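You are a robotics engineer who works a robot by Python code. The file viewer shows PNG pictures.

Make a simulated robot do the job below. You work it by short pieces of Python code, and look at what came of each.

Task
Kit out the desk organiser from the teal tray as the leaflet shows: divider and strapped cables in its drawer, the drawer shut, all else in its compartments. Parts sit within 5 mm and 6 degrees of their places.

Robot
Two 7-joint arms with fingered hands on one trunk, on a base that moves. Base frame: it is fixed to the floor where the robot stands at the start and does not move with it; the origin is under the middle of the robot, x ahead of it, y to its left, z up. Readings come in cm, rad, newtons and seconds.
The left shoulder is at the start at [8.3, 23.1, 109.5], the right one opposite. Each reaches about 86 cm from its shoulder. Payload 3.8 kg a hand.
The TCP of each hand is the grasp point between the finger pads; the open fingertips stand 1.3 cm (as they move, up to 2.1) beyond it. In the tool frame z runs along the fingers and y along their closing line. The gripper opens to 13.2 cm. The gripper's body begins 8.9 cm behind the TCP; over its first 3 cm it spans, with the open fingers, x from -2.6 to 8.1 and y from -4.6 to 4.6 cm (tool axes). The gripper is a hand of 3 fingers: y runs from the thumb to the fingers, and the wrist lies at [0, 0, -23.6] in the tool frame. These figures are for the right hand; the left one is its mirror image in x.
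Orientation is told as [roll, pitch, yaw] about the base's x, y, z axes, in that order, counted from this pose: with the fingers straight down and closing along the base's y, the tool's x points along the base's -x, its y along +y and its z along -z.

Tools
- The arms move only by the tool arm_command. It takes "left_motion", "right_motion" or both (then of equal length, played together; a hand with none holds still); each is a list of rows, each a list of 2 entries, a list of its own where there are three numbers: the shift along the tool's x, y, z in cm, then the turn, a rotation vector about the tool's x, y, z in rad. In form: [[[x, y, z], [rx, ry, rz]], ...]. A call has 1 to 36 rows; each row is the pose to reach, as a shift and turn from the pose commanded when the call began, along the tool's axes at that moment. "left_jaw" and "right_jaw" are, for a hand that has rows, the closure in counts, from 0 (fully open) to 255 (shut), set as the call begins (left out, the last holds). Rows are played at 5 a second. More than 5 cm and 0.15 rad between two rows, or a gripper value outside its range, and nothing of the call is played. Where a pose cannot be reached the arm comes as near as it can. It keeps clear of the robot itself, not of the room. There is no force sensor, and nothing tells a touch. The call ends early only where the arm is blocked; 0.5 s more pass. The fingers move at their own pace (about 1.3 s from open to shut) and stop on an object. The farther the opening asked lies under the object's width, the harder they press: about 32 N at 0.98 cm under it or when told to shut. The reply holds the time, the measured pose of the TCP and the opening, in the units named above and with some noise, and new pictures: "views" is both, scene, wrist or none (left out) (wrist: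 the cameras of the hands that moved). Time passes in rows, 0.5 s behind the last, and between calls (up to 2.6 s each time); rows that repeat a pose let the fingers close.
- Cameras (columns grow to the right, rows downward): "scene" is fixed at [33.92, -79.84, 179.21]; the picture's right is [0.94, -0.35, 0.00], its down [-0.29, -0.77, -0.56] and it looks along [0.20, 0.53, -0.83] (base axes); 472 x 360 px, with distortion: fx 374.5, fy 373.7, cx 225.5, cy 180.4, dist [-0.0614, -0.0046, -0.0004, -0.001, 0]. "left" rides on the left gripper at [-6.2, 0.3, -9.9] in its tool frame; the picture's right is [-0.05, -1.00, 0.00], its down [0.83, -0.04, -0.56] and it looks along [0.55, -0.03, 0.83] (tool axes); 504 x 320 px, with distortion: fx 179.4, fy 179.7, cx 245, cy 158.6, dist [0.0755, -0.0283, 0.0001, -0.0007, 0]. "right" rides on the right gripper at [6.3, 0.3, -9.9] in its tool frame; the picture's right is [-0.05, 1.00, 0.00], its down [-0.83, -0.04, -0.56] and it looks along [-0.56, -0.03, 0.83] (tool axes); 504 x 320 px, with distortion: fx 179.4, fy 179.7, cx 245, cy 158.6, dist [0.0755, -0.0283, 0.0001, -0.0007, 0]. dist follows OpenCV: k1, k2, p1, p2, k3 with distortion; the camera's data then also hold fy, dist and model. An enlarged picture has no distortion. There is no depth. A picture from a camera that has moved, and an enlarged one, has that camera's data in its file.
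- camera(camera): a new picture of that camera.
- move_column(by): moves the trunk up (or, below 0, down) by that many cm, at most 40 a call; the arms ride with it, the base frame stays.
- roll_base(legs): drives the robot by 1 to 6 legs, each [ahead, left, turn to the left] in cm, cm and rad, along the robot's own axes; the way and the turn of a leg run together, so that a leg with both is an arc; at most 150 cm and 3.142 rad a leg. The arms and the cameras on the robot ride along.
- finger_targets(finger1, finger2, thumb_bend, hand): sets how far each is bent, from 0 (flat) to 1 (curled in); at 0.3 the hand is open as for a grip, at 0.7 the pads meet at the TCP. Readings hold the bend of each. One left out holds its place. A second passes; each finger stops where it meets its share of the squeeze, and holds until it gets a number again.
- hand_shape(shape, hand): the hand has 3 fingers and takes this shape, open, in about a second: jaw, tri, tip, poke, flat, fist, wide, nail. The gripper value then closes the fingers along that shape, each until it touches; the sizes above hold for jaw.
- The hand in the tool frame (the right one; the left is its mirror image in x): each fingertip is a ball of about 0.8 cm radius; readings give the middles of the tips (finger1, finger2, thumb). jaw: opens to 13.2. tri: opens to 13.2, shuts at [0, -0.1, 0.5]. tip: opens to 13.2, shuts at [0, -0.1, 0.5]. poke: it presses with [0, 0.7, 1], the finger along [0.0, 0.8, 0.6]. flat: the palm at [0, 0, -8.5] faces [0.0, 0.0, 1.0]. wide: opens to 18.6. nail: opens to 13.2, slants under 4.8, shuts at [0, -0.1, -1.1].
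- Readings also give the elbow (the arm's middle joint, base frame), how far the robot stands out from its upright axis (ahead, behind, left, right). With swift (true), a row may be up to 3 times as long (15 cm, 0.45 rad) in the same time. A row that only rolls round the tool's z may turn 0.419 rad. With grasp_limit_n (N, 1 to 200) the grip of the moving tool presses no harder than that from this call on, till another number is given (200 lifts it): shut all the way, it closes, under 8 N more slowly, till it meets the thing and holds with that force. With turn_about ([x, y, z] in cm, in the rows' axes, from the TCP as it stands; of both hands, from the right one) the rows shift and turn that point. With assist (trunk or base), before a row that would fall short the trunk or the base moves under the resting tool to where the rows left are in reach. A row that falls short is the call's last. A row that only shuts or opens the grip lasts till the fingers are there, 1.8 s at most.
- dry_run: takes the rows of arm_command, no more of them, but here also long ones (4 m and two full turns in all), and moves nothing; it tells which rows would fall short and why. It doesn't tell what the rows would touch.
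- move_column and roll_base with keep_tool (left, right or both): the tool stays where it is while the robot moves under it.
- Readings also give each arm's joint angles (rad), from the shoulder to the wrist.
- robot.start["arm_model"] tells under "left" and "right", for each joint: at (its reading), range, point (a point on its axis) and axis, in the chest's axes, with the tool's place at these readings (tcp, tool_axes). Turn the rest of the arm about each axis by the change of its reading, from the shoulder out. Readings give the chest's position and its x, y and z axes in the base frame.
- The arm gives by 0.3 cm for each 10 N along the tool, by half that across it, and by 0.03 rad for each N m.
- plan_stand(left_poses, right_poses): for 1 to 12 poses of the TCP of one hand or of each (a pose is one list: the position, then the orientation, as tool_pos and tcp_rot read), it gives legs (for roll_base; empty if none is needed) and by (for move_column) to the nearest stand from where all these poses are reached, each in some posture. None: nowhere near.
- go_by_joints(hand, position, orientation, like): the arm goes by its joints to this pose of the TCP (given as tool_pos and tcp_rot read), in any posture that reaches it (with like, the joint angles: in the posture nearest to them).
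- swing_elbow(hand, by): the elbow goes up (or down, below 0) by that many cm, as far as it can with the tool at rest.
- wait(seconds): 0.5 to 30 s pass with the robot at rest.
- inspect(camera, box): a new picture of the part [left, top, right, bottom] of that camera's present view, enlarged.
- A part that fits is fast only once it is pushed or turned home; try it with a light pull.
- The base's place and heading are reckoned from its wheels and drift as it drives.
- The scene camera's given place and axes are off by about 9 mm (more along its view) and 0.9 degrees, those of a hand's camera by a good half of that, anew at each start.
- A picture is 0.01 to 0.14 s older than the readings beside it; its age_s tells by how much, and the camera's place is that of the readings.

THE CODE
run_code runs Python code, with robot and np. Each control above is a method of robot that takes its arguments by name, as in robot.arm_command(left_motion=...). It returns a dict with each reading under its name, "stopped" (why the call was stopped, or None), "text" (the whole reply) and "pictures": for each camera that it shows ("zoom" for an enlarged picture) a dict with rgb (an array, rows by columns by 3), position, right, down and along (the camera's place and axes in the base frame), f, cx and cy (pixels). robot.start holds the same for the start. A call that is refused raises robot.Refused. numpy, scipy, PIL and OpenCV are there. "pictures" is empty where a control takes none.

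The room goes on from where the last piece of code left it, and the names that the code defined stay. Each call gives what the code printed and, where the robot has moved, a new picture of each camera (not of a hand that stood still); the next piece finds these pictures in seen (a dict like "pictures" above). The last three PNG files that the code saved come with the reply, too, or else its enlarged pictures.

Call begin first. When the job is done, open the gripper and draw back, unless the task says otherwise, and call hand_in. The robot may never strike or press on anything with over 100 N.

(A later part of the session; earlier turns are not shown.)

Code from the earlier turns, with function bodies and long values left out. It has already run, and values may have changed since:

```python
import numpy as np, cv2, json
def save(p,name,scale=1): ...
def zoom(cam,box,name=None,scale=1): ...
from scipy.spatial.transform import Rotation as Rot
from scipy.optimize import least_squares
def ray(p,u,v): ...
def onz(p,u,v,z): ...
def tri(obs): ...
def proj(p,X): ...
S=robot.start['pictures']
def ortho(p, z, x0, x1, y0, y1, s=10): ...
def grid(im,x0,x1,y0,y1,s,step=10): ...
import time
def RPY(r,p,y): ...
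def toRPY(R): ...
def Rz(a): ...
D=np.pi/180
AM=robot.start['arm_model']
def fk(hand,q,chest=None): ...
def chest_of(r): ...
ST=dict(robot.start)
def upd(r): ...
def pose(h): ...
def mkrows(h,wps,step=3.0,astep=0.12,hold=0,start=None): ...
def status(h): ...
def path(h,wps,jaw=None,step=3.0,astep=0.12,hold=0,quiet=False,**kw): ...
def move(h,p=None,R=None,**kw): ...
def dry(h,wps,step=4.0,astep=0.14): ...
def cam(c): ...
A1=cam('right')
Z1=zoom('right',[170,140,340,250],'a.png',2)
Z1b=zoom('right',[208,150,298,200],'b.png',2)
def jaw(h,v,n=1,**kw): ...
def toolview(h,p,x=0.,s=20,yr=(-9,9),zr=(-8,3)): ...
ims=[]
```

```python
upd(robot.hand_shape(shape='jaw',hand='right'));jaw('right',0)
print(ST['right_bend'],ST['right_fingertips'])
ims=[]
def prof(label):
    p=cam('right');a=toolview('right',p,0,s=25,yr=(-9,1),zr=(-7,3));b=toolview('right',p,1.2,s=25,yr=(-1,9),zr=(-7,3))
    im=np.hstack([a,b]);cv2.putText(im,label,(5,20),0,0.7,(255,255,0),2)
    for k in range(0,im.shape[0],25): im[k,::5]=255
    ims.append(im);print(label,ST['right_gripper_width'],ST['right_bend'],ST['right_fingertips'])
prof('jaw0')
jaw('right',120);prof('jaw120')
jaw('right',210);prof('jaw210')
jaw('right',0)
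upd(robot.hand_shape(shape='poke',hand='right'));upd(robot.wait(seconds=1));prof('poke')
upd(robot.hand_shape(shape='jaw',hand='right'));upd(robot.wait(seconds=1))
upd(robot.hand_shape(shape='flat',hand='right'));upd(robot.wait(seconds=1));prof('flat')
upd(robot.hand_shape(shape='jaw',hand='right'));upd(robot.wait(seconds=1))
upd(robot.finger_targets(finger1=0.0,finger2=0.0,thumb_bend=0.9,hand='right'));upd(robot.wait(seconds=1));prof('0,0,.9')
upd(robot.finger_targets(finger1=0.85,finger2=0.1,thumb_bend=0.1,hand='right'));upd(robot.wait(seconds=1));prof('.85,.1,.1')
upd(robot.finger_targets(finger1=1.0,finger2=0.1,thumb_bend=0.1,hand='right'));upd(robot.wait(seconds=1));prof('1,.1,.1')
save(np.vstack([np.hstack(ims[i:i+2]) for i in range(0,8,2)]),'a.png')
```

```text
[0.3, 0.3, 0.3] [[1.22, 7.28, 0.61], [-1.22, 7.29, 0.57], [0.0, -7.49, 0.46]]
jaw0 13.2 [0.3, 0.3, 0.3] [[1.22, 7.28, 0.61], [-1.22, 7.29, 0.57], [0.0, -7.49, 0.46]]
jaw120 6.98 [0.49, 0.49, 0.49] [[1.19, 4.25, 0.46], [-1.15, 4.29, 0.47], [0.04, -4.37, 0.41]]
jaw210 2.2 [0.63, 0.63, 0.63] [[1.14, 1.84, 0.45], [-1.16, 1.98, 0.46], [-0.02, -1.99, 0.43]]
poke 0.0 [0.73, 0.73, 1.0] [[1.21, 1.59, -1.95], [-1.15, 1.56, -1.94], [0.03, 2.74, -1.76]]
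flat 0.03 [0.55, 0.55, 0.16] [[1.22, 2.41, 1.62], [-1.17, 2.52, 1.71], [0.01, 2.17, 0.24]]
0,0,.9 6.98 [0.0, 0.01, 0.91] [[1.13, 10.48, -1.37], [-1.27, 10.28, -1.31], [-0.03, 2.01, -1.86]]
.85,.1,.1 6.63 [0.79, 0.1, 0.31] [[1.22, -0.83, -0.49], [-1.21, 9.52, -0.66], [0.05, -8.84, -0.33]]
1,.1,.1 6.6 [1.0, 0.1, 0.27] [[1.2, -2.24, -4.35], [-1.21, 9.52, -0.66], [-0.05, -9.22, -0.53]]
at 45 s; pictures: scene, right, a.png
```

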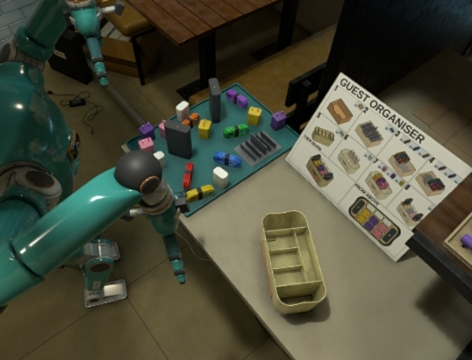

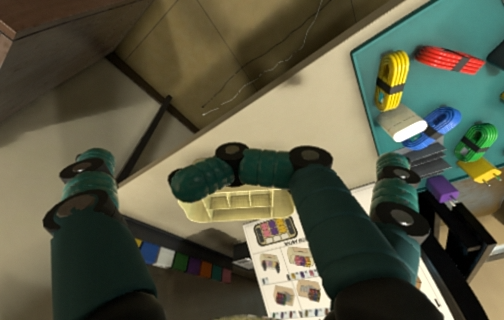

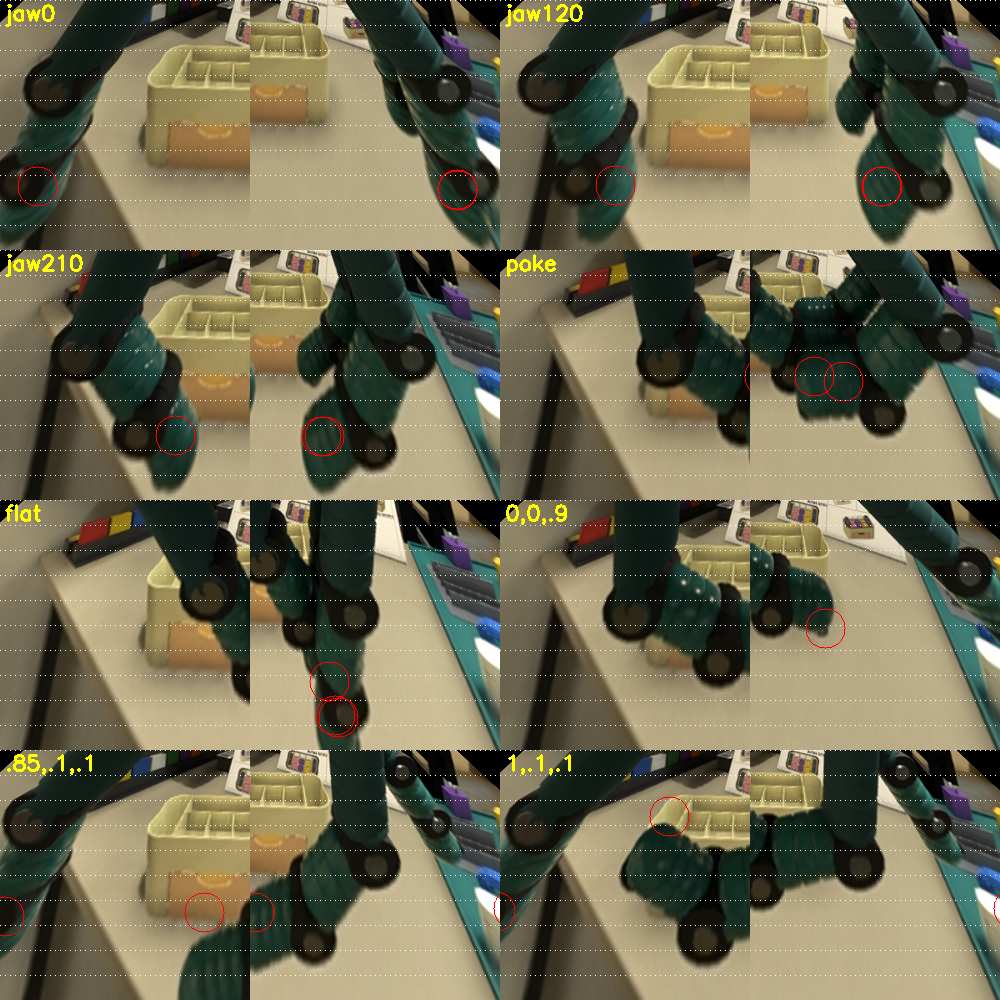

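```python
upd(robot.hand_shape(shape='jaw',hand='right'));jaw('right',0)
Pt=np.array([42,-44,116.])
xt=S['scene']['position']-Pt;xt/=np.linalg.norm(xt)
zt=np.array([1,0,0.]);zt-=xt*(zt@xt);zt/=np.linalg.norm(zt)
Rside=np.stack([xt,np.cross(zt,xt),zt],1);print(Rside,toRPY(Rside)/D)
dry('right',[(Pt,Rside)])
```

```text
[[-0.11  0.    0.99]
 [-0.49 -0.87 -0.05]
 [ 0.86 -0.49  0.1 ]] [-101.03   59.83   77.3 ]
right hand would fall short: row 11, 12, 13, 14, 15, 16, 17, 18, 19, 20, 21 (row 11: joint 2, 4 at its end (1 is at the shoulder); short by 0.4 cm and 0.122 rad; the last pose is in reach with the trunk moved by -5.0 cm; with assist the robot looks for a place from which the rows are in reach)
right fingertips at the last pose, as now bent (base frame): [[42.4, -50.7, 113.6], [42.6, -49.6, 111.5], [42.4, -37.3, 119.9]]
at 46 s; pictures: scene, right
```

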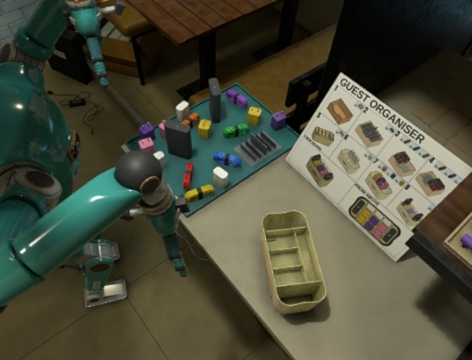

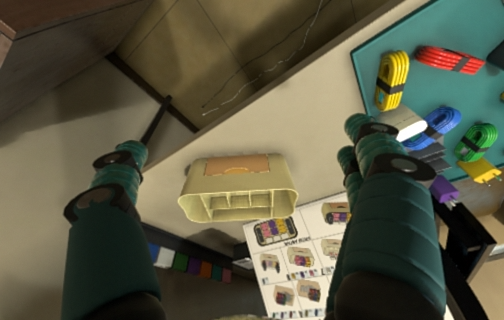

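```python
Pt=np.array([58,-46,120.])
xt=-(S['scene']['position']-Pt);xt/=np.linalg.norm(xt)
zt=np.array([1,0,0.]);zt-=xt*(zt@xt);zt/=np.linalg.norm(zt)
Rside=np.stack([xt,np.cross(zt,xt),zt],1);print(Rside,toRPY(Rside)/D)
r=dry('right',[((44,-46,116),None),(Pt,Rside)])
```

```text
[[ 0.33  0.    0.94]
 [ 0.47  0.87 -0.17]
 [-0.82  0.5   0.29]] [ 120.22  -54.95 -125.44]
every row is in reach
right fingertips at the last pose, as now bent (base frame): [[58.9, -38.9, 122.9], [58.1, -40.0, 124.9], [58.4, -52.3, 116.5]]
at 46 s; pictures: scene
```

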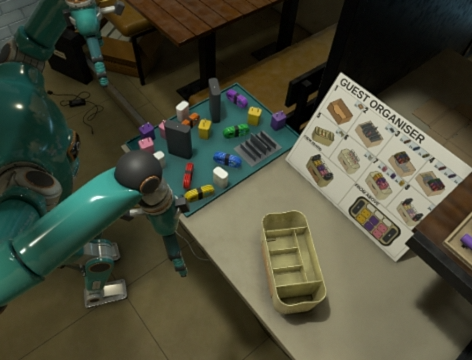

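```python
path('right',[((44,-46,116),None),(Pt,Rside)])
def sideview(label,s=20):
    P,R=pose('right');uv=proj(S['scene'],P-R[:,2]*6)[0]
    z=zoom('scene',[uv[0]-75,uv[1]-62,uv[0]+75,uv[1]+62])
    im=toolview('right',z,0,s=s,yr=(-12,12),zr=(-16,4))
    cv2.putText(im,label,(5,20),0,0.7,(255,255,0),2);print(label,ST['right_gripper_width'],ST['right_bend'],ST['right_fingertips'])
    return im
ims=[sideview('jaw0')]
jaw('right',160);ims.append(sideview('jaw160'))
jaw('right',215);ims.append(sideview('jaw215'))
jaw('right',0);upd(robot.hand_shape(shape='flat',hand='right'));upd(robot.wait(seconds=1));ims.append(sideview('flat'))
upd(robot.hand_shape(shape='jaw',hand='right'));upd(robot.wait(seconds=1));upd(robot.hand_shape(shape='poke',hand='right'));upd(robot.wait(seconds=1));ims.append(sideview('poke'))
upd(robot.hand_shape(shape='jaw',hand='right'));upd(robot.wait(seconds=1))
upd(robot.finger_targets(finger1=1,finger2=1,thumb_bend=0.4,hand='right'));upd(robot.wait(seconds=1));ims.append(sideview('1,1,.4'))
save(np.vstack([np.hstack(ims[i:i+2]) for i in range(0,6,2)]),'a.png')
```

```text
right p [ 58.01 -45.84 120.1 ] rpy [ 120.66  -55.06 -125.82] w 13.04 q [ 0.82  0.81  0.58  2.17 -2.77  0.93  2.43] elb [ 21.67 -45.31  87.14] t 50.4
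jaw0 13.04 [0.3, 0.3, 0.31] [[1.15, 7.41, 0.54], [-1.26, 7.5, 0.52], [0.01, -7.53, 0.37]]
jaw160 4.84 [0.56, 0.56, 0.55] [[1.23, 3.06, 0.56], [-1.15, 3.16, 0.48], [0.09, -3.36, 0.41]]
jaw215 2.09 [0.66, 0.66, 0.64] [[1.15, 1.5, 0.4], [-1.22, 1.66, 0.4], [-0.06, -1.55, 0.35]]
flat 0.01 [0.55, 0.55, 0.16] [[1.17, 2.57, 1.52], [-1.19, 2.63, 1.58], [0.04, 2.18, 0.14]]
poke 0.02 [0.73, 0.73, 1.0] [[1.28, 1.59, -1.88], [-1.24, 1.61, -1.98], [0.0, 2.7, -1.57]]
1,1,.4 3.29 [0.9, 0.9, 0.38] [[1.22, -2.28, -2.41], [-1.13, -2.19, -2.38], [0.02, -5.81, 0.4]]
at 65 s; pictures: scene, right, a.png
```

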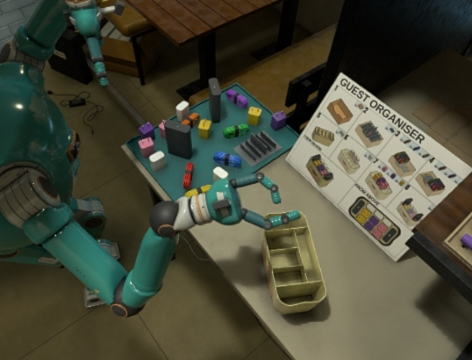

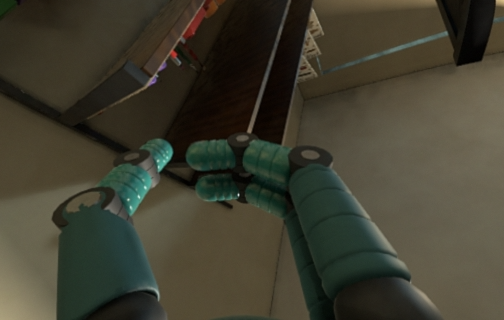

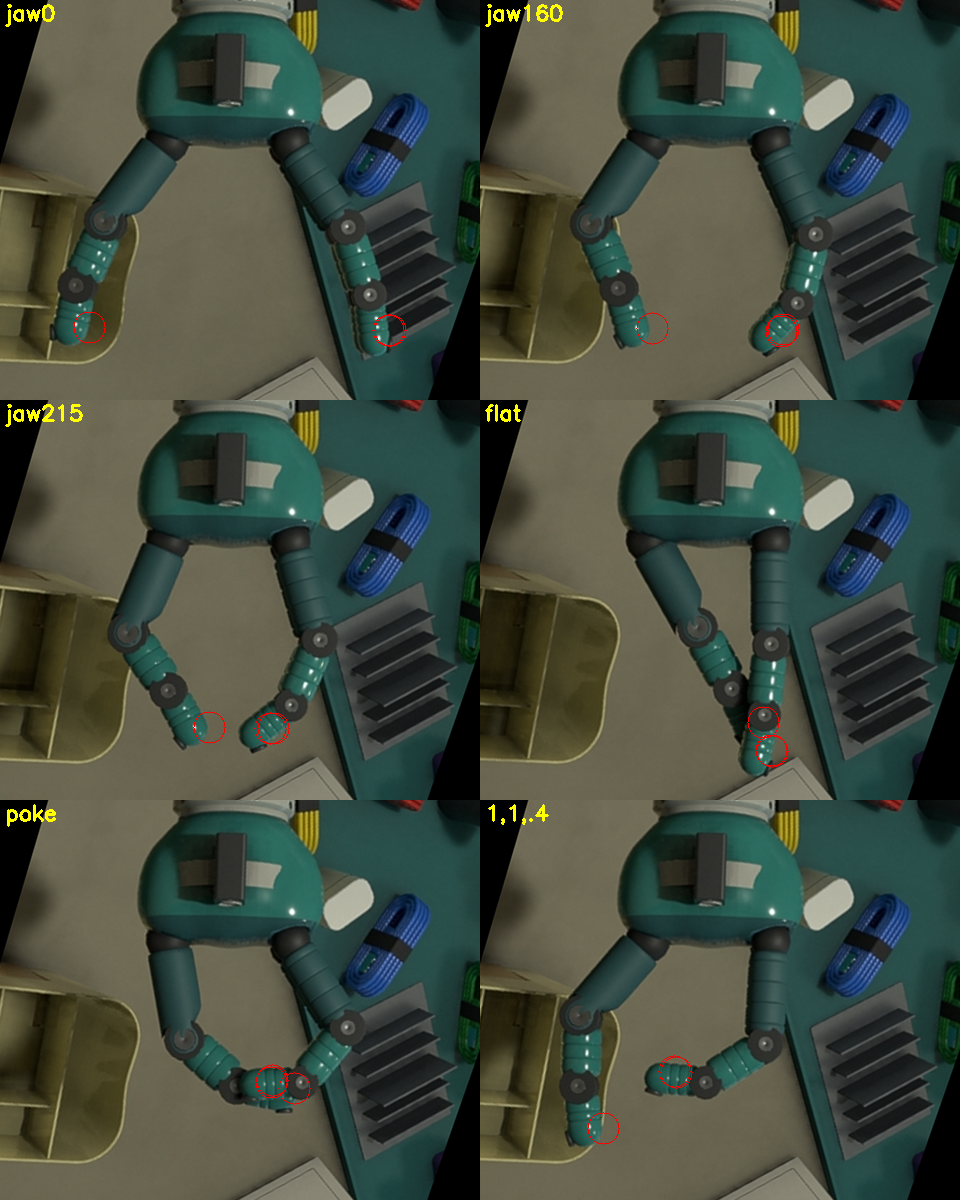

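```python
upd(robot.hand_shape(shape='jaw',hand='right'));jaw('right',0)
path('right',[((44,-46,114),RPY(0,-0.2,-13*D))])
print(ST['chest position'],ST['trunk travel left (down, up)'],ST['stands out'])
P,Rt,pts=fk('right',ST['right_joint angles'],chest_of(ST));print(P,toRPY(Rt)/D)
r=robot.dry_run(left_motion=mkrows('left',[((22,38,118),RPY(0,0,40*D))]));print(r['text'])
```

```text
right p [ 44.11 -45.89 114.03] rpy [  0.17 -11.34 -12.89] w 13.22 q [ 0.58  2.21  0.26  1.5  -1.03  1.73  2.03] elb [ 12.48 -49.5  125.61] t 70.4
[4.14, -0.03, 107.53] [-37.5, 10.7] [48.1, 28.0, 31.2, 57.0]
[ 44.16 -45.87 114.11] [  0.31 -11.38 -12.82]
left hand would fall short: row 9, 10, 11, 12, 13, 14 (row 9: joint 1, 6 at its end (1 is at the shoulder); short by 1.6 cm and 0.035 rad; another posture of the arm reaches the last pose; with assist the robot looks for a place from which the rows are in reach)
left fingertips at the last pose, as now bent (base frame): [[18.0, 44.5, 117.4], [16.1, 42.9, 117.4], [26.7, 32.3, 117.5]]
at 70 s; pictures: scene, right
```

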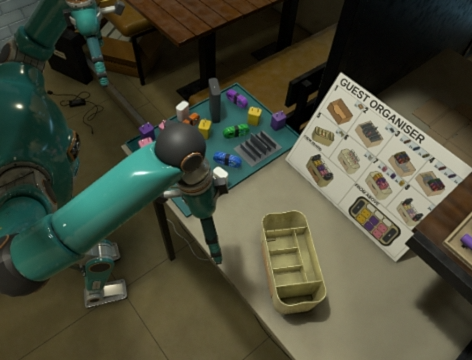

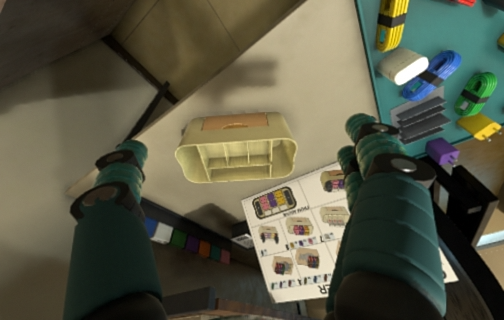

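```python
wp=[((34,14,121),RPY(0,-0.2,10*D)),((32,36,115),RPY(0,-0.3,30*D))]
r=robot.dry_run(left_motion=mkrows('left',wp));print(r['text'])
if r['text'].startswith('every row'): path('left',wp)
print(ST['stands out'])
LIM={h:np.array(AM[h]['range']) for h in AM}
_ax={h:np.array([np.array(a)/np.linalg.norm(a) for a in AM[h]['axis']]) for h in AM}
def rodr(a,t):
    K=np.array([[0,-a[2],a[1]],[a[2],0,-a[0]],[-a[1],a[0],0]]);return np.eye(3)+np.sin(t)*K+(1-np.cos(t))*K@K
def fkj(h,q):
    m=AM[h];R=np.eye(3);t=np.zeros(3);pts=[];axs=[]
    for i in range(7):
        a=_ax[h][i];p=np.array(m['point'][i]);pts.append(R@p+t);axs.append(R@a)
        Ri=rodr(a,q[i]-m['at'][i]);t=t+R@(p-Ri@p);R=R@Ri
    P=R@np.array(m['tcp'])+t;Rt=R@np.array(m['tool_axes']).T;pts=np.array(pts);axs=np.array(axs)
    J=np.vstack([np.cross(axs,P-pts).T,axs.T*25])
    return P,Rt,pts,J
def ik(h,p,R,chest,q0,margin=0.03,it=60):
    c,C=chest;p=C.T@(np.array(p,float)-c);R=C.T@R
    q=np.array(q0,float);lo=LIM[h][:,0]+margin;hi=LIM[h][:,1]-margin;q=np.clip(q,lo,hi)
    for _ in range(it):
        P,Rt,pts,J=fkj(h,q);e=np.r_[p-P,25*Rot.from_matrix(R@Rt.T).as_rotvec()]
        if np.linalg.norm(e)<0.05:break
        n=np.linalg.norm(e);e=e*min(1,10/n)
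        free=np.ones(7,bool)
        for _k in range(3):
            Jf=J*free;dq=Jf.T@np.linalg.solve(Jf@Jf.T+2*np.eye(6),e)
            bad=((q<=lo+1e-9)&(dq<0))|((q>=hi-1e-9)&(dq>0))
            if not (bad&free).any():break
            free&=~bad
        q=np.clip(q+dq,lo,hi)
    P,Rt,pts,J=fkj(h,q);e=np.r_[p-P,25*Rot.from_matrix(R@Rt.T).as_rotvec()]
    return q,np.linalg.norm(e),pts@C.T+c
C0=chest_of(ST)
def chest_at(x,y,hd,base=C0): return Rz(hd)@base[0]+np.array([x,y,0]),Rz(hd)@base[1]
seeds=[[0.58,2.21,0.26,1.5,-1.03,1.73,2.03],[2.0,1.2,-1,1.2,0.8,1.8,0],[1.5,1.8,-0.6,1.8,-1.0,1.5,0]]
def reach(p,ch):
    best=99
    for yaw in (0,np.pi):
      for s0 in seeds:
        q,e,pts=ik('right',p,RPY(0,0,yaw),ch,s0,it=30)
        best=min(best,e)
        if best<0.1:return 0
    return best
T=[(69,-12.5,92),(47,-23,91),(47,-23,106),(46,-15,91),(71,9,91),(71,9,104),(79,-6,93),(79,-6,104),(37,2,93),(36,-3,93),(38,-8,93),(38,-8,106),(61,4,108),(59,-53,101),(57,-63,112),(50,-50,93),(50,-50,106)]
t0=time.time()
for x,y,hd in [(0,0,30),(0,0,45),(3,-8,45),(5,-15,35),(5,-15,45),(8,-18,45),(3,-15,60),(8,-10,30),(10,-15,30)]:
    ch=chest_at(x,y,hd*D);print((x,y,hd),'edge',round(28.6-.956*x-.292*y,1),np.round([reach(p,ch) for p in T],0))
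print(time.time()-t0)
```

```text
left hand would fall short: row 12, 13, 14 (row 12: joint 1, 6 at its end (1 is at the shoulder); short by 2.4 cm and 0.035 rad; another posture of the arm reaches the last pose; with assist the robot looks for a place from which the rows are in reach)
left fingertips at the last pose, as now bent (base frame): [[29.2, 43.1, 114.8], [27.3, 41.9, 114.1], [35.7, 29.6, 114.5]]
[48.1, 28.0, 31.2, 57.0]
(0, 0, 30) edge 28.6 [0. 0. 0. 0. 0. 0. 0. 1. 0. 2. 1. 0. 0. 0. 3. 0. 0.]
(0, 0, 45) edge 28.6 [0. 0. 0. 0. 0. 0. 0. 0. 1. 4. 4. 0. 0. 0. 5. 0. 0.]
(3, -8, 45) edge 28.1 [0. 1. 0. 1. 0. 0. 0. 0. 0. 4. 3. 0. 0. 0. 0. 0. 0.]
(5, -15, 35) edge 28.2 [0 0 0 0 0 0 0 0 0 0 0 0 0 0 0 0 0]
(5, -15, 45) edge 28.2 [0. 2. 0. 0. 0. 0. 0. 0. 0. 0. 0. 0. 0. 0. 0. 0. 0.]
(8, -18, 45) edge 26.2 [0. 3. 0. 3. 0. 0. 0. 0. 0. 0. 0. 0. 0. 0. 0. 0. 0.]
(3, -15, 60) edge 30.1 [0. 3. 0. 3. 0. 0. 0. 0. 0. 1. 4. 0. 0. 0. 2. 0. 0.]
(8, -10, 30) edge 23.9 [0. 1. 0. 1. 0. 0. 0. 0. 0. 0. 0. 0. 0. 0. 0. 0. 0.]
(10, -15, 30) edge 23.4 [0. 1. 0. 0. 0. 0. 0. 0. 0. 0. 0. 0. 0. 0. 0. 0. 0.]
12.52516484260559
at 70 s; pictures: scene
```

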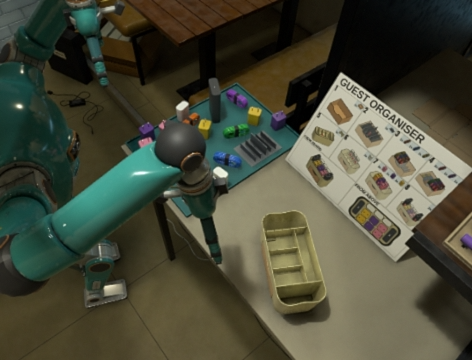

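```python
for wp in ([((36,14,121),RPY(0,-0.3,10*D)),((40,34,116),RPY(0,-0.5,20*D))],[((36,14,121),RPY(0,-0.3,10*D)),((38,26,118),RPY(0,-0.4,20*D))]):
    r=robot.dry_run(left_motion=mkrows('left',wp));print(r['text'])
    if r['text'].startswith('every row'): path('left',wp);break
print(ST['stands out'])
```

```text
every row is in reach
left fingertips at the last pose, as now bent (base frame): [[38.5, 41.4, 116.0], [36.5, 40.7, 114.9], [42.6, 27.1, 115.6]]
left p [ 39.73  33.89 115.9 ] rpy [ -0.06 -28.65  20.  ] w 13.18 q [ 2.5   1.79 -1.1   2.13 -1.29  1.96 -0.31] elb [ 16.55  52.3  120.84] t 73.5
[48.1, 28.0, 58.9, 57.0]
at 73 s; pictures: scene, left
```

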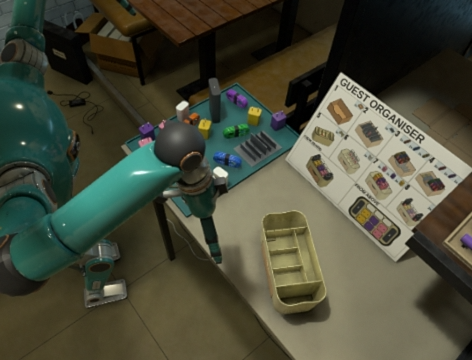

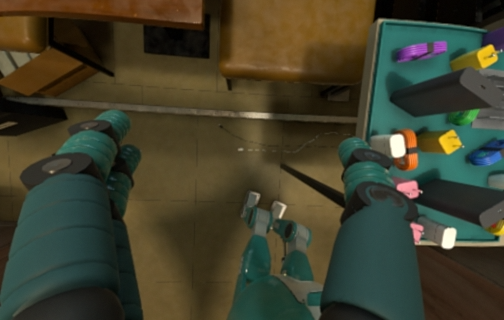

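```python
move('right',(38,-44,114),RPY(0,-0.2,-25*D))
r=upd(robot.roll_base(legs=[[0,0,35*D],[-4.5,-15.2,0]]));print(r['text'])
```

```text
right p [ 37.58 -43.75 113.8 ] rpy [ -0.17 -11.4  -25.1 ] w 13.22 q [ 1.09  2.26 -0.15  1.79 -0.99  1.76  2.36] elb [  7.1  -49.88 125.44] t 74.5
clock: 78.2
left_tool_pos: [18.57, 35.65, 116.05]
left_tcp_rot: [-0.001, -0.498, 0.954]
left_gripper_width: 13.18
left_shape: jaw
left_bend: [0.3, 0.3, 0.3]
left_fingertips: [[-1.18, 7.43, 0.5], [1.16, 7.42, 0.51], [-0.03, -7.54, 0.4]]
left_joint angles: [2.508, 1.785, -1.105, 2.135, -1.286, 1.962, -0.311]
left_elbow: [-10.79, 37.64, 121.04]
right_tool_pos: [61.01, -29.32, 113.82]
right_tcp_rot: [0.002, -0.198, 0.167]
right_gripper_width: 13.22
right_shape: jaw
right_bend: [0.3, 0.3, 0.3]
right_fingertips: [[1.14, 7.34, 0.52], [-1.18, 7.35, 0.45], [-0.02, -7.47, 0.39]]
right_joint angles: [1.098, 2.26, -0.152, 1.785, -0.991, 1.763, 2.36]
right_elbow: [39.66, -51.91, 125.64]
trunk travel left (down, up): [-37.4, 10.7]
robot x, y, heading: [5.12, -14.79, 0.607]
stands out: [44.0, 28.0, 58.9, 57.8]
chest position: [8.59, -12.42, 107.36]
chest axes: [[0.7338, 0.5074, -0.4518], [-0.569, 0.8223, -0.0008], [0.3711, 0.2576, 0.8921]]
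at 78 s; pictures: scene, right, left
```

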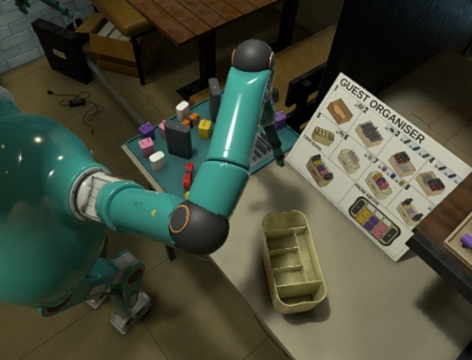

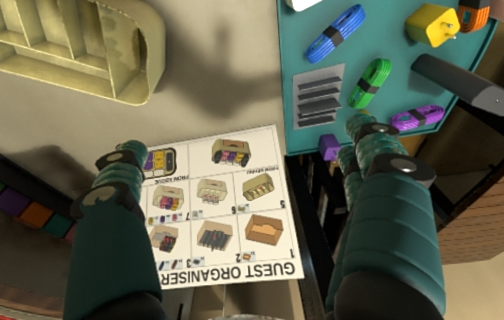

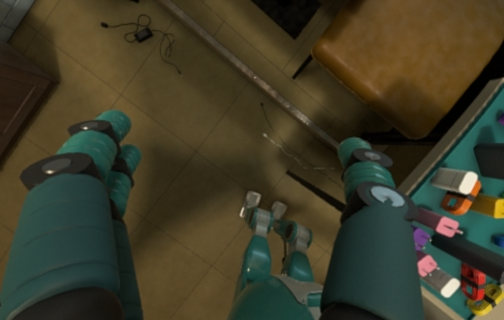

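```python
p=cam('right');P,R=pose('right')
def camR(p): return np.stack([p['right'],p['down'],p['along']],1)
CT=R.T@(p['position']-P);CR=R.T@camR(p);print(CT,CR)
Zs=zoom('scene',[280,65,472,265])
print('leaflet corners');
print(tri([(S['scene'],285.5,160),(p,274,124)]),tri([(S['scene'],341.5,72.5),(p,304,278)]))
def lookpose(X0,az,el,dist,roll):
    d=np.array([np.cos(el)*np.cos(az),np.cos(el)*np.sin(az),-np.sin(el)])
    c=np.array(X0)-d*dist
    rt=np.cross([0,0,1],d);rt/=np.linalg.norm(rt);dn=np.cross(d,rt)
    Rc=np.stack([rt,dn,d],1)@Rz(roll)
    Rt=Rc@CR.T
    return c-Rt@CT,Rt
X0=np.array([85,-37,97.])
views=[(17,40,36,0),(17,45,36,35),(17,45,36,-35),(-10,45,36,-20),(-10,40,36,25),(45,45,36,20),(45,40,36,-25),(17,60,33,0),(17,28,40,0),(17,55,34,55),(17,55,34,-55),(30,50,30,0)]
q=ST['right_joint angles'];CH=chest_of(ST)
for v in views:
    P,R=lookpose(X0,v[0]*D,v[1]*D,v[2],v[3]*D);q1,e,pts=ik('right',P,R,CH,q)
    tips=[P+R@np.array(t) for t in [(0,8.4,1),(0,-8.4,1)]]
    print(v,P,toRPY(R)/D,round(e,2),'elb',pts[3],'tips',tips[0],tips[1])
```

```text
[ 6.13  0.24 -9.82] [[-0.05 -0.83 -0.55]
 [ 1.   -0.04 -0.03]
 [-0.   -0.56  0.83]]
leaflet corners
(array([ 75.34, -20.81,  88.31]), [0.06, 0.06]) (array([ 90.98, -15.22, 113.71]), [0.32, 0.32])
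(17, 40, 36, 0) [ 66.87 -42.47 112.44] [ -0.86 -16.25  20.02] 0.03 elb [ 36.83 -56.36 121.31] tips [ 64.3  -34.49 111.35] [ 69.98 -50.3  111.6 ]
(17, 45, 36, 35) [ 68.24 -41.86 114.1 ] [23.75 -6.29 -8.95] 0.0 elb [ 38.63 -55.61 121.2 ] tips [ 69.23 -33.82 116.55] [ 67.57 -49.13 109.83]
(17, 45, 36, -35) [ 68.31 -42.26 114.05] [-24.26  -3.93  48.27] 0.0 elb [ 38.46 -53.99 123.92] tips [ 63.1  -37.21 109.69] [ 74.21 -47.76 116.58]
(-10, 45, 36, -20) [ 67.74 -34.01 114.03] [-14.64  -8.49   9.59] 0.04 elb [ 42.38 -47.8  127.32] tips [ 66.87 -26.17 110.97] [ 68.97 -42.31 115.17]
(-10, 40, 36, 25) [ 66.42 -33.52 112.48] [ 18.72 -13.69 -28.3 ] 0.02 elb [ 35.7  -54.89 124.47] tips [ 69.98 -26.03 114.18] [ 63.56 -40.65 108.94]
(45, 45, 36, 20) [ 72.51 -49.24 114.06] [13.69 -9.91 31.11] 0.05 elb [ 46.65 -46.04 124.26] tips [ 68.02 -42.14 115.06] [ 77.04 -55.76 111.14]
(45, 40, 36, -25) [ 71.67 -50.45 112.44] [-20.   -11.76  68.92] 0.01 elb [ 36.12 -56.79 121.01] tips [ 64.91 -47.01 108.71] [ 79.22 -53.78 114.33]
(17, 60, 33, 0) [ 74.45 -40.16 115.38] [ 0.17  3.72 19.91] 0.11 elb [ 48.84 -37.03 126.2 ] tips [ 71.53 -32.28 114.41] [ 77.24 -48.08 114.36]
(17, 28, 40, 0) [ 60.82 -44.32 110.04] [ -1.58 -28.23  20.3 ] 0.02 elb [ 31.55 -60.66 111.41] tips [ 58.46 -36.27 108.95] [ 64.08 -52.1  109.36]
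(17, 55, 34, 55) [ 72.49 -40.49 115.29] [ 28.96   9.04 -24.27] 0.03 elb [ 45.75 -51.76 119.24] tips [ 76.17 -33.55 118.44] [ 68.96 -46.43 110.41]
(17, 55, 34, -55) [ 72.57 -41.06 115.23] [-28.05  11.82  63.45] 0.01 elb [ 43.24 -50.04 124.5 ] tips [ 65.92 -38.84 110.5 ] [ 79.91 -44.02 118.23]
(30, 50, 30, 0) [ 74.48 -43.   110.89] [-0.34 -6.26 32.92] 0.04 elb [ 45.64 -49.91 121.79] tips [ 70.01 -35.89 109.85] [ 79.13 -50.   109.95]
at 78 s; pictures: 127_zoom.png
```

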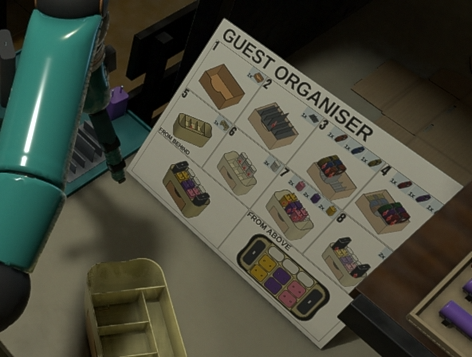

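```python
for z in (100,110,120,130,140): print(onz(S['scene'],407,243,z))
move('right',(58,-36,114),RPY(0,-0.75,-10*D))
B1=cam('right');save(B1,'a.png',2)
```

```text
[ 86.38 -60.41 100.  ]
[ 79.76 -62.87 110.  ]
[ 73.14 -65.32 120.  ]
[ 66.51 -67.77 130.  ]
[ 59.89 -70.22 140.  ]
right p [ 58.04 -36.02 113.89] rpy [  0.11 -42.8   -9.85] w 13.22 q [ 1.82  2.52 -0.64  2.36 -1.37  1.61  2.79] elb [ 29.55 -58.72 121.17] t 80.0
at 80 s; pictures: scene, right, a.png
```

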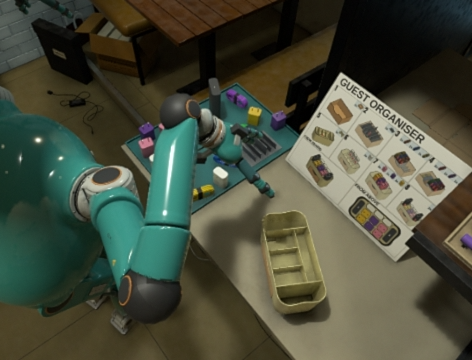

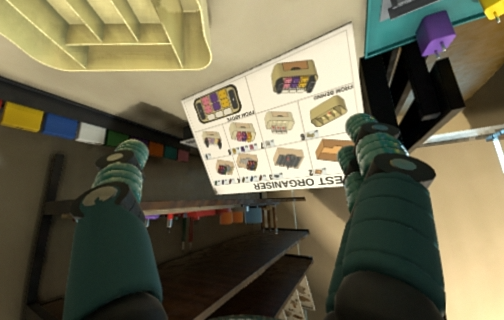

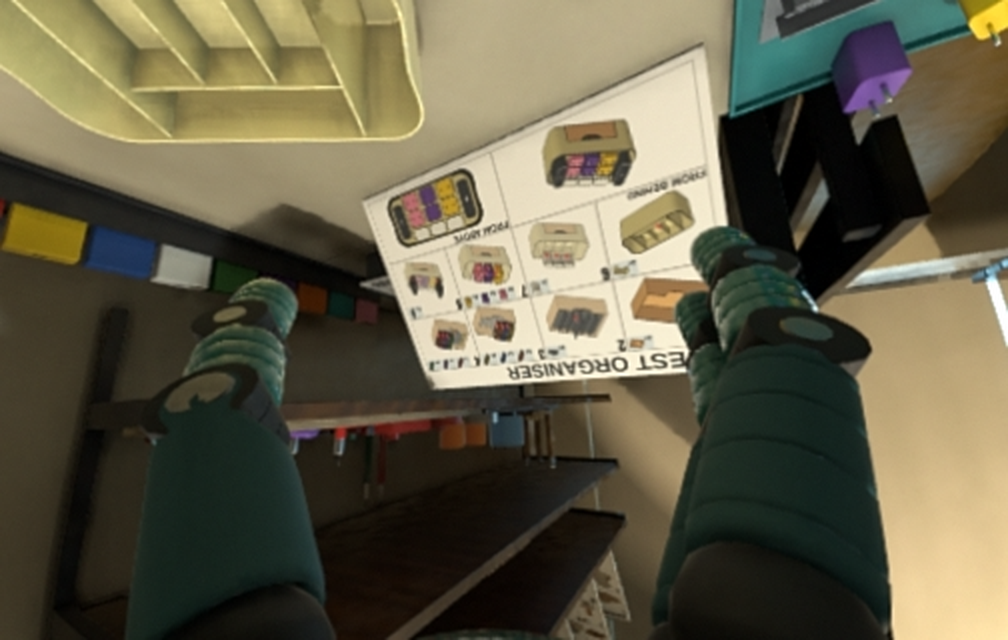

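```python
for uv in [(305,199),(309,232),(312,258),(45,203)]: print(uv,tri([(S['scene'],407,243),(B1,*uv)]))
zoom('right',[150,150,350,290],'a.png',2)
zoom('scene',[380,150,472,360],'b.png',2)
```

```text
(305, 199) (array([ 77.31, -47.06, 114.03]), [16.43, 16.43])
(309, 232) (array([ 73.99, -47.79, 118.16]), [16.77, 16.77])
(312, 258) (array([ 72.08, -48.23, 120.53]), [16.96, 16.96])
(45, 203) (array([ 70.88, -66.71, 117.77]), [3.45, 3.45])
at 80 s; pictures: a.png, b.png
```

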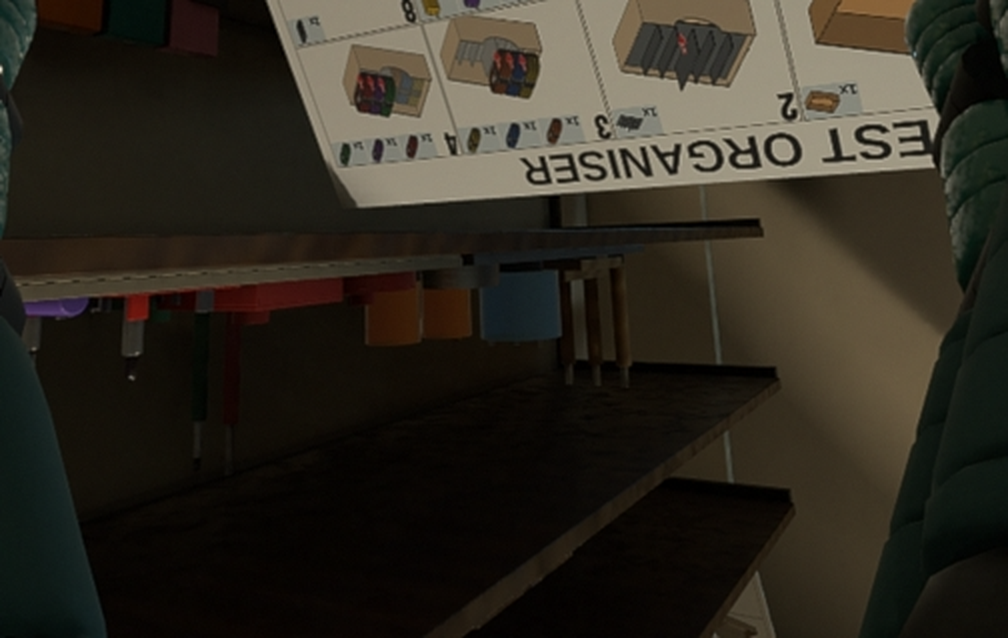

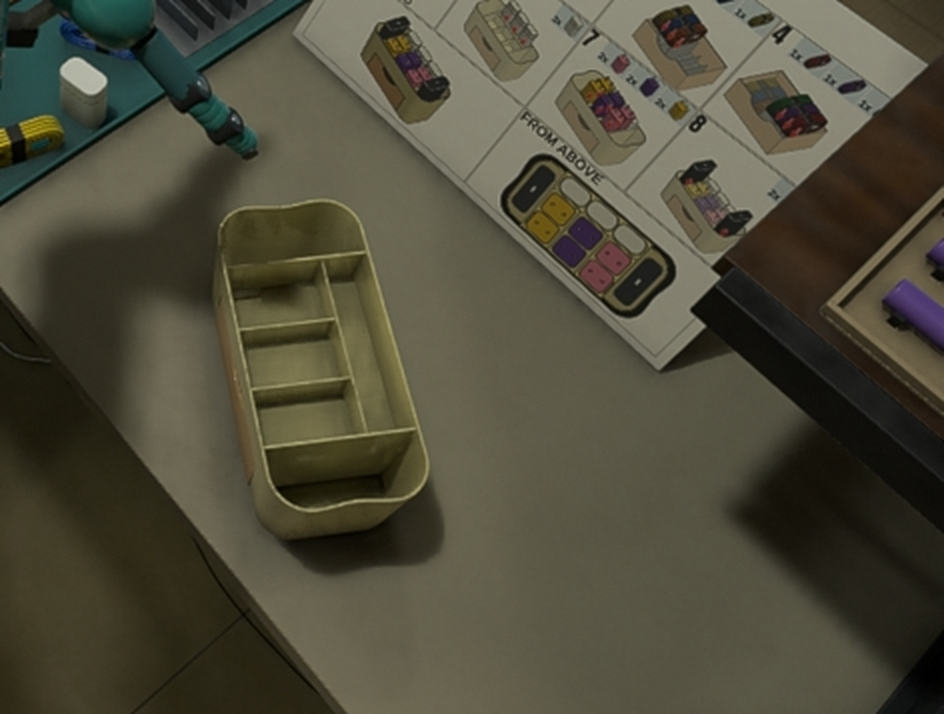

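```python
def safe(h,wps,step=3.0,astep=0.12,**kw):
    rows=mkrows(h,wps,step,astep)
    r=robot.dry_run(**{h+'_motion':rows})
    if not r['text'].startswith('every row'):
        print('NOT DONE:',r['text'].split('\n')[0]);return None
    return path(h,wps,step=step,astep=astep,**kw)
def meas(h='right',n=2):
    ps=[];Rs=[]
    for i in range(n):
        upd(robot.wait(seconds=0.5));p,R=pose(h);ps.append(p);Rs.append(R)
    p=np.mean(ps,0);R=Rot.from_matrix(np.array(Rs)).mean().as_matrix()
    ST[h+'_tool_pos']=list(p);ST[h+'_tcp_rot']=list(toRPY(R));return p,R
CAL=[]
views=[(17,28,40,0),(17,40,36,0),(17,45,36,25),(-10,40,36,5),(-10,45,36,-30),(17,45,36,-35),(38,40,37,-25),(17,55,35,-55),(17,60,34,0),(38,45,37,30),(17,52,35,40),(28,50,31,0)]
for v in views:
    P,R=lookpose(X0,v[0]*D,v[1]*D,v[2],v[3]*D)
    if safe('right',[(P,R)]) is None: continue
    upd(robot.wait(seconds=0.5))
    z=zoom('right',[170,105,320,205]);CAL.append(z)
save(np.vstack([np.hstack([cv2.resize(c['rgb'],(336,213)) for c in (CAL+CAL)[i:i+3]]) for i in range(0,12,3)]),'a.png')
```

```text
right p [ 60.77 -44.55 110.07] rpy [ -1.66 -28.25  20.11] w 13.22 q [ 2.26  2.56 -1.17  2.02 -1.31  1.7   1.85] elb [ 29.94 -60.83 113.17] t 81.5
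right p [ 66.73 -42.4  112.35] rpy [ -0.74 -16.04  19.94] w 13.22 q [ 2.08  2.22 -1.05  1.65 -1.32  1.89  1.83] elb [ 39.72 -56.49 117.74] t 83.1
right p [ 68.25 -41.63 114.25] rpy [16.9  -8.71 -1.09] w 13.22 q [ 1.9   2.14 -0.91  1.35 -1.14  1.92  2.08] elb [ 41.39 -55.53 118.88] t 84.9
right p [ 66.75 -33.63 112.62] rpy [  2.86 -16.67 -11.29] w 13.22 q [ 1.82  2.03 -0.73  1.76 -1.36  1.94  2.65] elb [ 44.3  -53.26 119.18] t 86.4
right p [ 67.52 -34.13 114.04] rpy [-21.08  -5.61  17.53] w 13.22 q [ 0.55  2.35  0.14  1.54 -1.19  1.84  2.03] elb [ 41.79 -46.53 128.65] t 88.9
right p [ 68.14 -42.58 113.97] rpy [-24.18  -3.9   48.36] w 13.22 q [ 1.27  2.34 -0.51  1.7  -1.33  1.72  1.36] elb [ 37.11 -53.77 125.19] t 91.0
right p [ 69.72 -48.87 113.05] rpy [-20.4  -11.97  61.94] w 13.22 q [ 1.56  2.43 -0.89  1.55 -1.19  1.53  0.87] elb [ 33.96 -56.74 123.11] t 92.7
right p [ 71.98 -41.24 116.03] rpy [-27.96  11.86  63.31] w 13.22 q [ 0.77  2.25 -0.02  1.5  -1.48  1.83  1.01] elb [ 42.04 -49.85 125.87] t 94.5
right p [ 73.98 -40.16 116.31] rpy [-0.63  3.78 20.8 ] w 13.22 q [-0.21  2.53  0.01  0.4  -0.51  2.01  1.16] elb [ 48.83 -37.17 126.22] t 98.0
right p [ 70.5  -47.93 114.64] rpy [20.8  -7.73 15.99] w 13.22 q [ 0.64  2.25 -0.41  0.68 -0.57  1.94  1.23] elb [ 43.42 -49.63 124.5 ] t 100.0
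right p [ 71.04 -41.01 115.33] rpy [ 23.32   1.15 -12.78] w 13.22 q [ 0.67  2.38 -0.51  0.97 -0.39  1.72  1.89] elb [ 40.84 -48.3  127.9 ] t 102.1
right p [ 73.58 -43.05 111.79] rpy [-0.46 -6.19 31.11] w 13.22 q [ 0.52  2.38 -0.33  1.05 -0.73  1.64  1.19] elb [ 42.49 -46.85 128.04] t 104.6
at 105 s; pictures: scene, right, a.png
```

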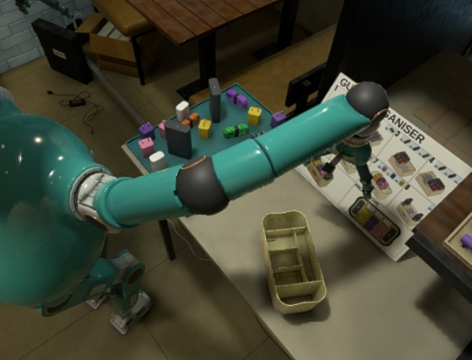

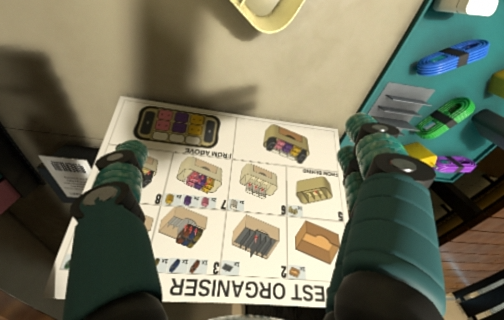

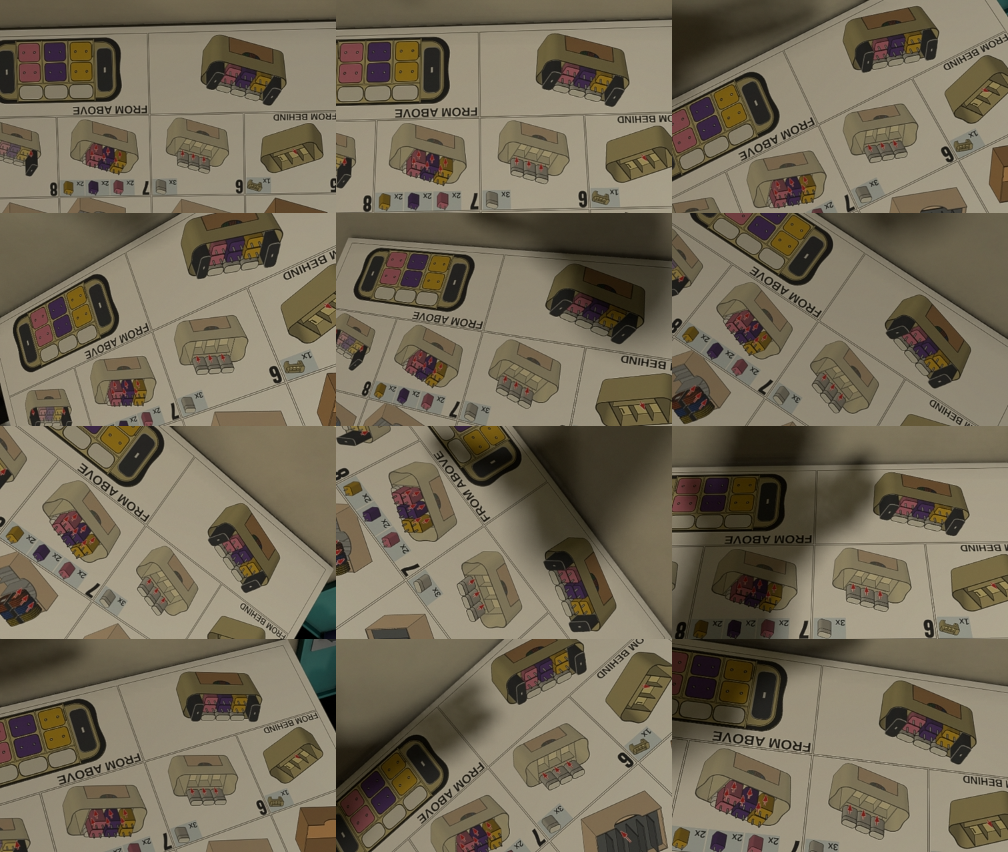

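```python
move('right',(62,-38,114),RPY(0,-0.1,10*D))
sift=cv2.SIFT_create(contrastThreshold=0.015)
def feats(p):
    g=cv2.cvtColor(p['rgb'],cv2.COLOR_RGB2GRAY);g=cv2.createCLAHE(2.0,(4,4)).apply(g)
    k,d=sift.detectAndCompute(g,None);return np.array([x.pt for x in k])-0.25,d
F=[feats(c) for c in CAL];bf=cv2.BFMatcher()
PAIRS=[]
for i in range(len(CAL)):
  for j in range(i+1,len(CAL)):
    m=[a for a,b in bf.knnMatch(F[i][1],F[j][1],k=2) if a.distance<0.75*b.distance]
    if len(m)<20: continue
    a=F[i][0][[x.queryIdx for x in m]];b=F[j][0][[x.trainIdx for x in m]]
    H,inl=cv2.findHomography(a,b,cv2.RANSAC,0.8);inl=inl[:,0]>0
    if inl.sum()>20:
        idx=np.random.permutation(np.where(inl)[0])[:40];PAIRS.append((i,j,a[idx],b[idx]))
print(len(PAIRS))
def corr(p,x,dp=None):
    q=dict(p);Rc=camR(p);pos=np.array(p['position'])+Rc@x[:3];Rc=Rc@Rot.from_rotvec(x[3:6]).as_matrix()
    if dp is not None: pos=pos+dp[:3];Rc=Rot.from_rotvec(dp[3:]).as_matrix()@Rc
    q['position']=pos;q['right'],q['down'],q['along']=Rc.T;return q
def rays(p,uv):
    d=np.c_[(uv[:,0]-p['cx'])/p['f'],(uv[:,1]-p['cy'])/p['f'],np.ones(len(uv))]@camR(p).T;return d
def res(x,per=True):
    n=np.array([np.cos(x[7])*np.cos(x[6]),np.cos(x[7])*np.sin(x[6]),np.sin(x[7])]);out=[]
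    cs=[corr(c,x[:6],x[9+6*i:15+6*i] if per else None) for i,c in enumerate(CAL)]
    for i,j,a,b in PAIRS:
        d=rays(cs[i],a);o=cs[i]['position'];X=o+d*((x[8]+n@X0-n@o)/(d@n))[:,None]
        out.append((proj(cs[j],X)-b).ravel()/1.5)
    if per: out.append((x[9:].reshape(-1,6)/np.array([.03,.03,.03,.001,.001,.001])).ravel())
    return np.concatenate(out)
x0=np.r_[np.zeros(6),17*D,-33*D,0]
s1=least_squares(res,x0,args=(False,));print(s1.x[:3],s1.x[3:6]/D,s1.x[6:8]/D,s1.x[8],np.std(s1.fun)*1.5)
s2=least_squares(res,np.r_[s1.x,np.zeros(6*len(CAL))]);print(s2.x[:3],s2.x[3:6]/D,s2.x[6:8]/D,s2.x[8],np.std(s2.fun)*1.5)
print(s2.x[9:].reshape(-1,6)*np.array([10,10,10,1000,1000,1000]))
cov=np.linalg.inv(s2.jac.T@s2.jac);print(np.sqrt(np.diag(cov))[:3],np.sqrt(np.diag(cov))[3:6]/D)
```

```text
right p [ 61.87 -37.79 114.13] rpy [ 0.4  -5.61  9.85] w 13.22 q [ 1.17  2.44 -0.49  1.63 -0.88  1.75  2.  ] elb [ 35.17 -52.95 127.68] t 106.6
66
[-0.09  0.14 -1.38] [-0.05  0.66 -0.37] [ 19.23 -30.01] 0.869403913883158 1.2796832355069276
[ 0.02  0.16 -0.56] [-0.06  0.52  0.47] [ 18.75 -29.84] 0.8354554533377178 0.2831637444874063
[[-0.02 -0.09 -0.37 -0.53  1.46 -0.41]
 [-0.11  0.18  0.19  1.19 -0.1   0.26]
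 [-0.4  -0.14 -0.03  0.15  1.38 -0.14]
 [-0.37 -0.06  0.03 -0.77  0.82 -0.34]
 [ 0.65 -0.09 -0.08 -0.57 -1.47  0.69]
 [-0.37  0.06  0.35 -0.16 -0.23  0.89]
 [-0.05 -0.17  0.65  1.11 -1.41 -0.12]
 [-0.12 -0.01 -0.17 -0.39  0.55 -0.27]
 [ 0.3  -0.14 -0.43 -0.34 -0.11 -0.77]
 [ 0.08  0.24  0.17  0.74 -0.62  0.72]
 [ 0.59  0.53 -0.39  1.07 -1.12  1.37]
 [-0.18 -0.29  0.09 -0.25  0.42 -1.35]]
[0.06 0.05 0.21] [0.07 0.09 0.19]
at 107 s; pictures: scene, right
```

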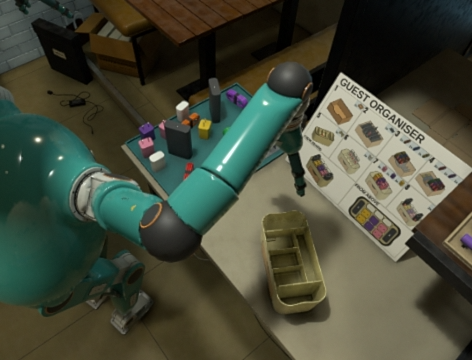

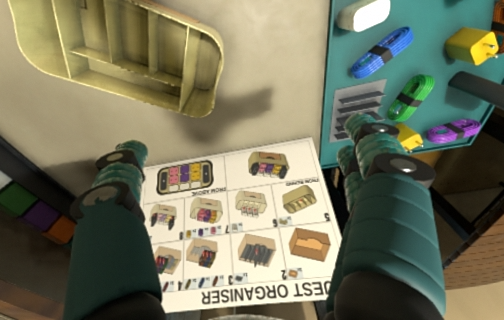

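```python
def lookpose2(X0,az,el,dist,roll,uv):
    d=np.array([np.cos(el)*np.cos(az),np.cos(el)*np.sin(az),-np.sin(el)])
    c=np.array(X0)-d*dist
    rt=np.cross([0,0,1],d);rt/=np.linalg.norm(rt);dn=np.cross(d,rt)
    v=np.array([(uv[0]-245)/179.4,(uv[1]-158.6)/179.4,1]);v/=np.linalg.norm(v)
    ax=np.cross(v,[0,0,1]);Q=Rot.from_rotvec(ax/max(np.linalg.norm(ax),1e-9)*np.arccos(v[2])).as_matrix()
    Rc=np.stack([rt,dn,d],1)@Rz(roll)@Q
    Rt=Rc@CR.T
    return c-Rt@CT,Rt
views2=[((17,35,40,0),(245,250)),((17,25,45,15),(245,250)),((17,55,33,0),(245,60)),((25,55,33,0),(130,70)),((5,55,33,0),(370,65)),((17,45,38,-20),(380,60)),((17,45,38,10),(110,70)),((17,40,40,-25),(245,245))]
for v,uv in views2:
    P,R=lookpose2(X0,v[0]*D,v[1]*D,v[2],v[3]*D,uv);q1,e,pts=ik('right',P,R,CH,ST['right_joint angles'])
    tips=[P+R@np.array(t) for t in [(0,8.4,1),(0,-8.4,1),(8,0,-10)]]
    print(v,P,toRPY(R)/D,round(e,2),'elb',pts[3],'tips',*tips)
```

```text
(17, 35, 40, 0) [ 58.55 -45.02 109.56] [ 0.27  5.72 19.92] 0.0 elb [ 33.66 -54.61 125.86] tips [ 55.6  -37.15 108.61] [ 61.31 -52.95 108.53] [ 52.02 -47.44 120.31]
(17, 25, 45, 15) [ 52.19 -45.46 106.87] [13.39 -4.09 12.55] 1.8 elb [ 30.61 -60.4  114.45] tips [ 50.3  -37.27 107.84] [ 54.12 -53.16 103.96] [ 44.23 -49.6  116.01]
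(17, 55, 33, 0) [ 76.66 -39.48 118.61] [ -1.7  -30.02  20.35] 0.03 elb [ 40.91 -52.11 124.37] tips [ 74.34 -31.42 117.53] [ 79.95 -47.25 117.96] [ 65.38 -43.35 123.26]
(25, 55, 33, 0) [ 73.15 -36.06 118.94] [ 21.61 -28.99  40.28] 0.05 elb [ 47.84 -50.22 118.75] tips [ 67.07 -30.5  120.83] [ 79.45 -40.47 115.42] [ 66.76 -46.3  123.2 ]
(5, 55, 33, 0) [ 75.22 -43.95 119.18] [-25.96 -27.79  -4.82] 0.0 elb [ 39.7  -44.89 131.2 ] tips [ 77.95 -37.04 115.13] [ 73.26 -51.8  121.63] [ 64.36 -38.64 123.4 ]
(17, 45, 38, -20) [ 70.69 -46.07 122.19] [-43.13 -38.35  30.89] 0.01 elb [ 30.68 -55.01 126.36] tips [ 71.34 -39.33 117.11] [ 71.52 -53.51 126.12] [ 57.91 -45.75 122.95]
(17, 45, 38, 10) [ 66.87 -36.49 121.26] [ 30.03 -40.29  23.22] 0.0 elb [ 35.09 -57.57 120.14] tips [ 61.82 -30.2  123.81] [ 72.55 -41.42 117.39] [ 58.09 -45.7  122.69]
(17, 40, 40, -25) [ 60.88 -46.67 112.38] [-18.73  12.52  32.48] 0.02 elb [ 35.54 -52.17 127.84] tips [ 56.11 -40.65 108.83] [ 65.64 -53.45 114.09] [ 54.3  -47.05 123.36]
at 107 s; pictures: none, as the robot has not moved
```

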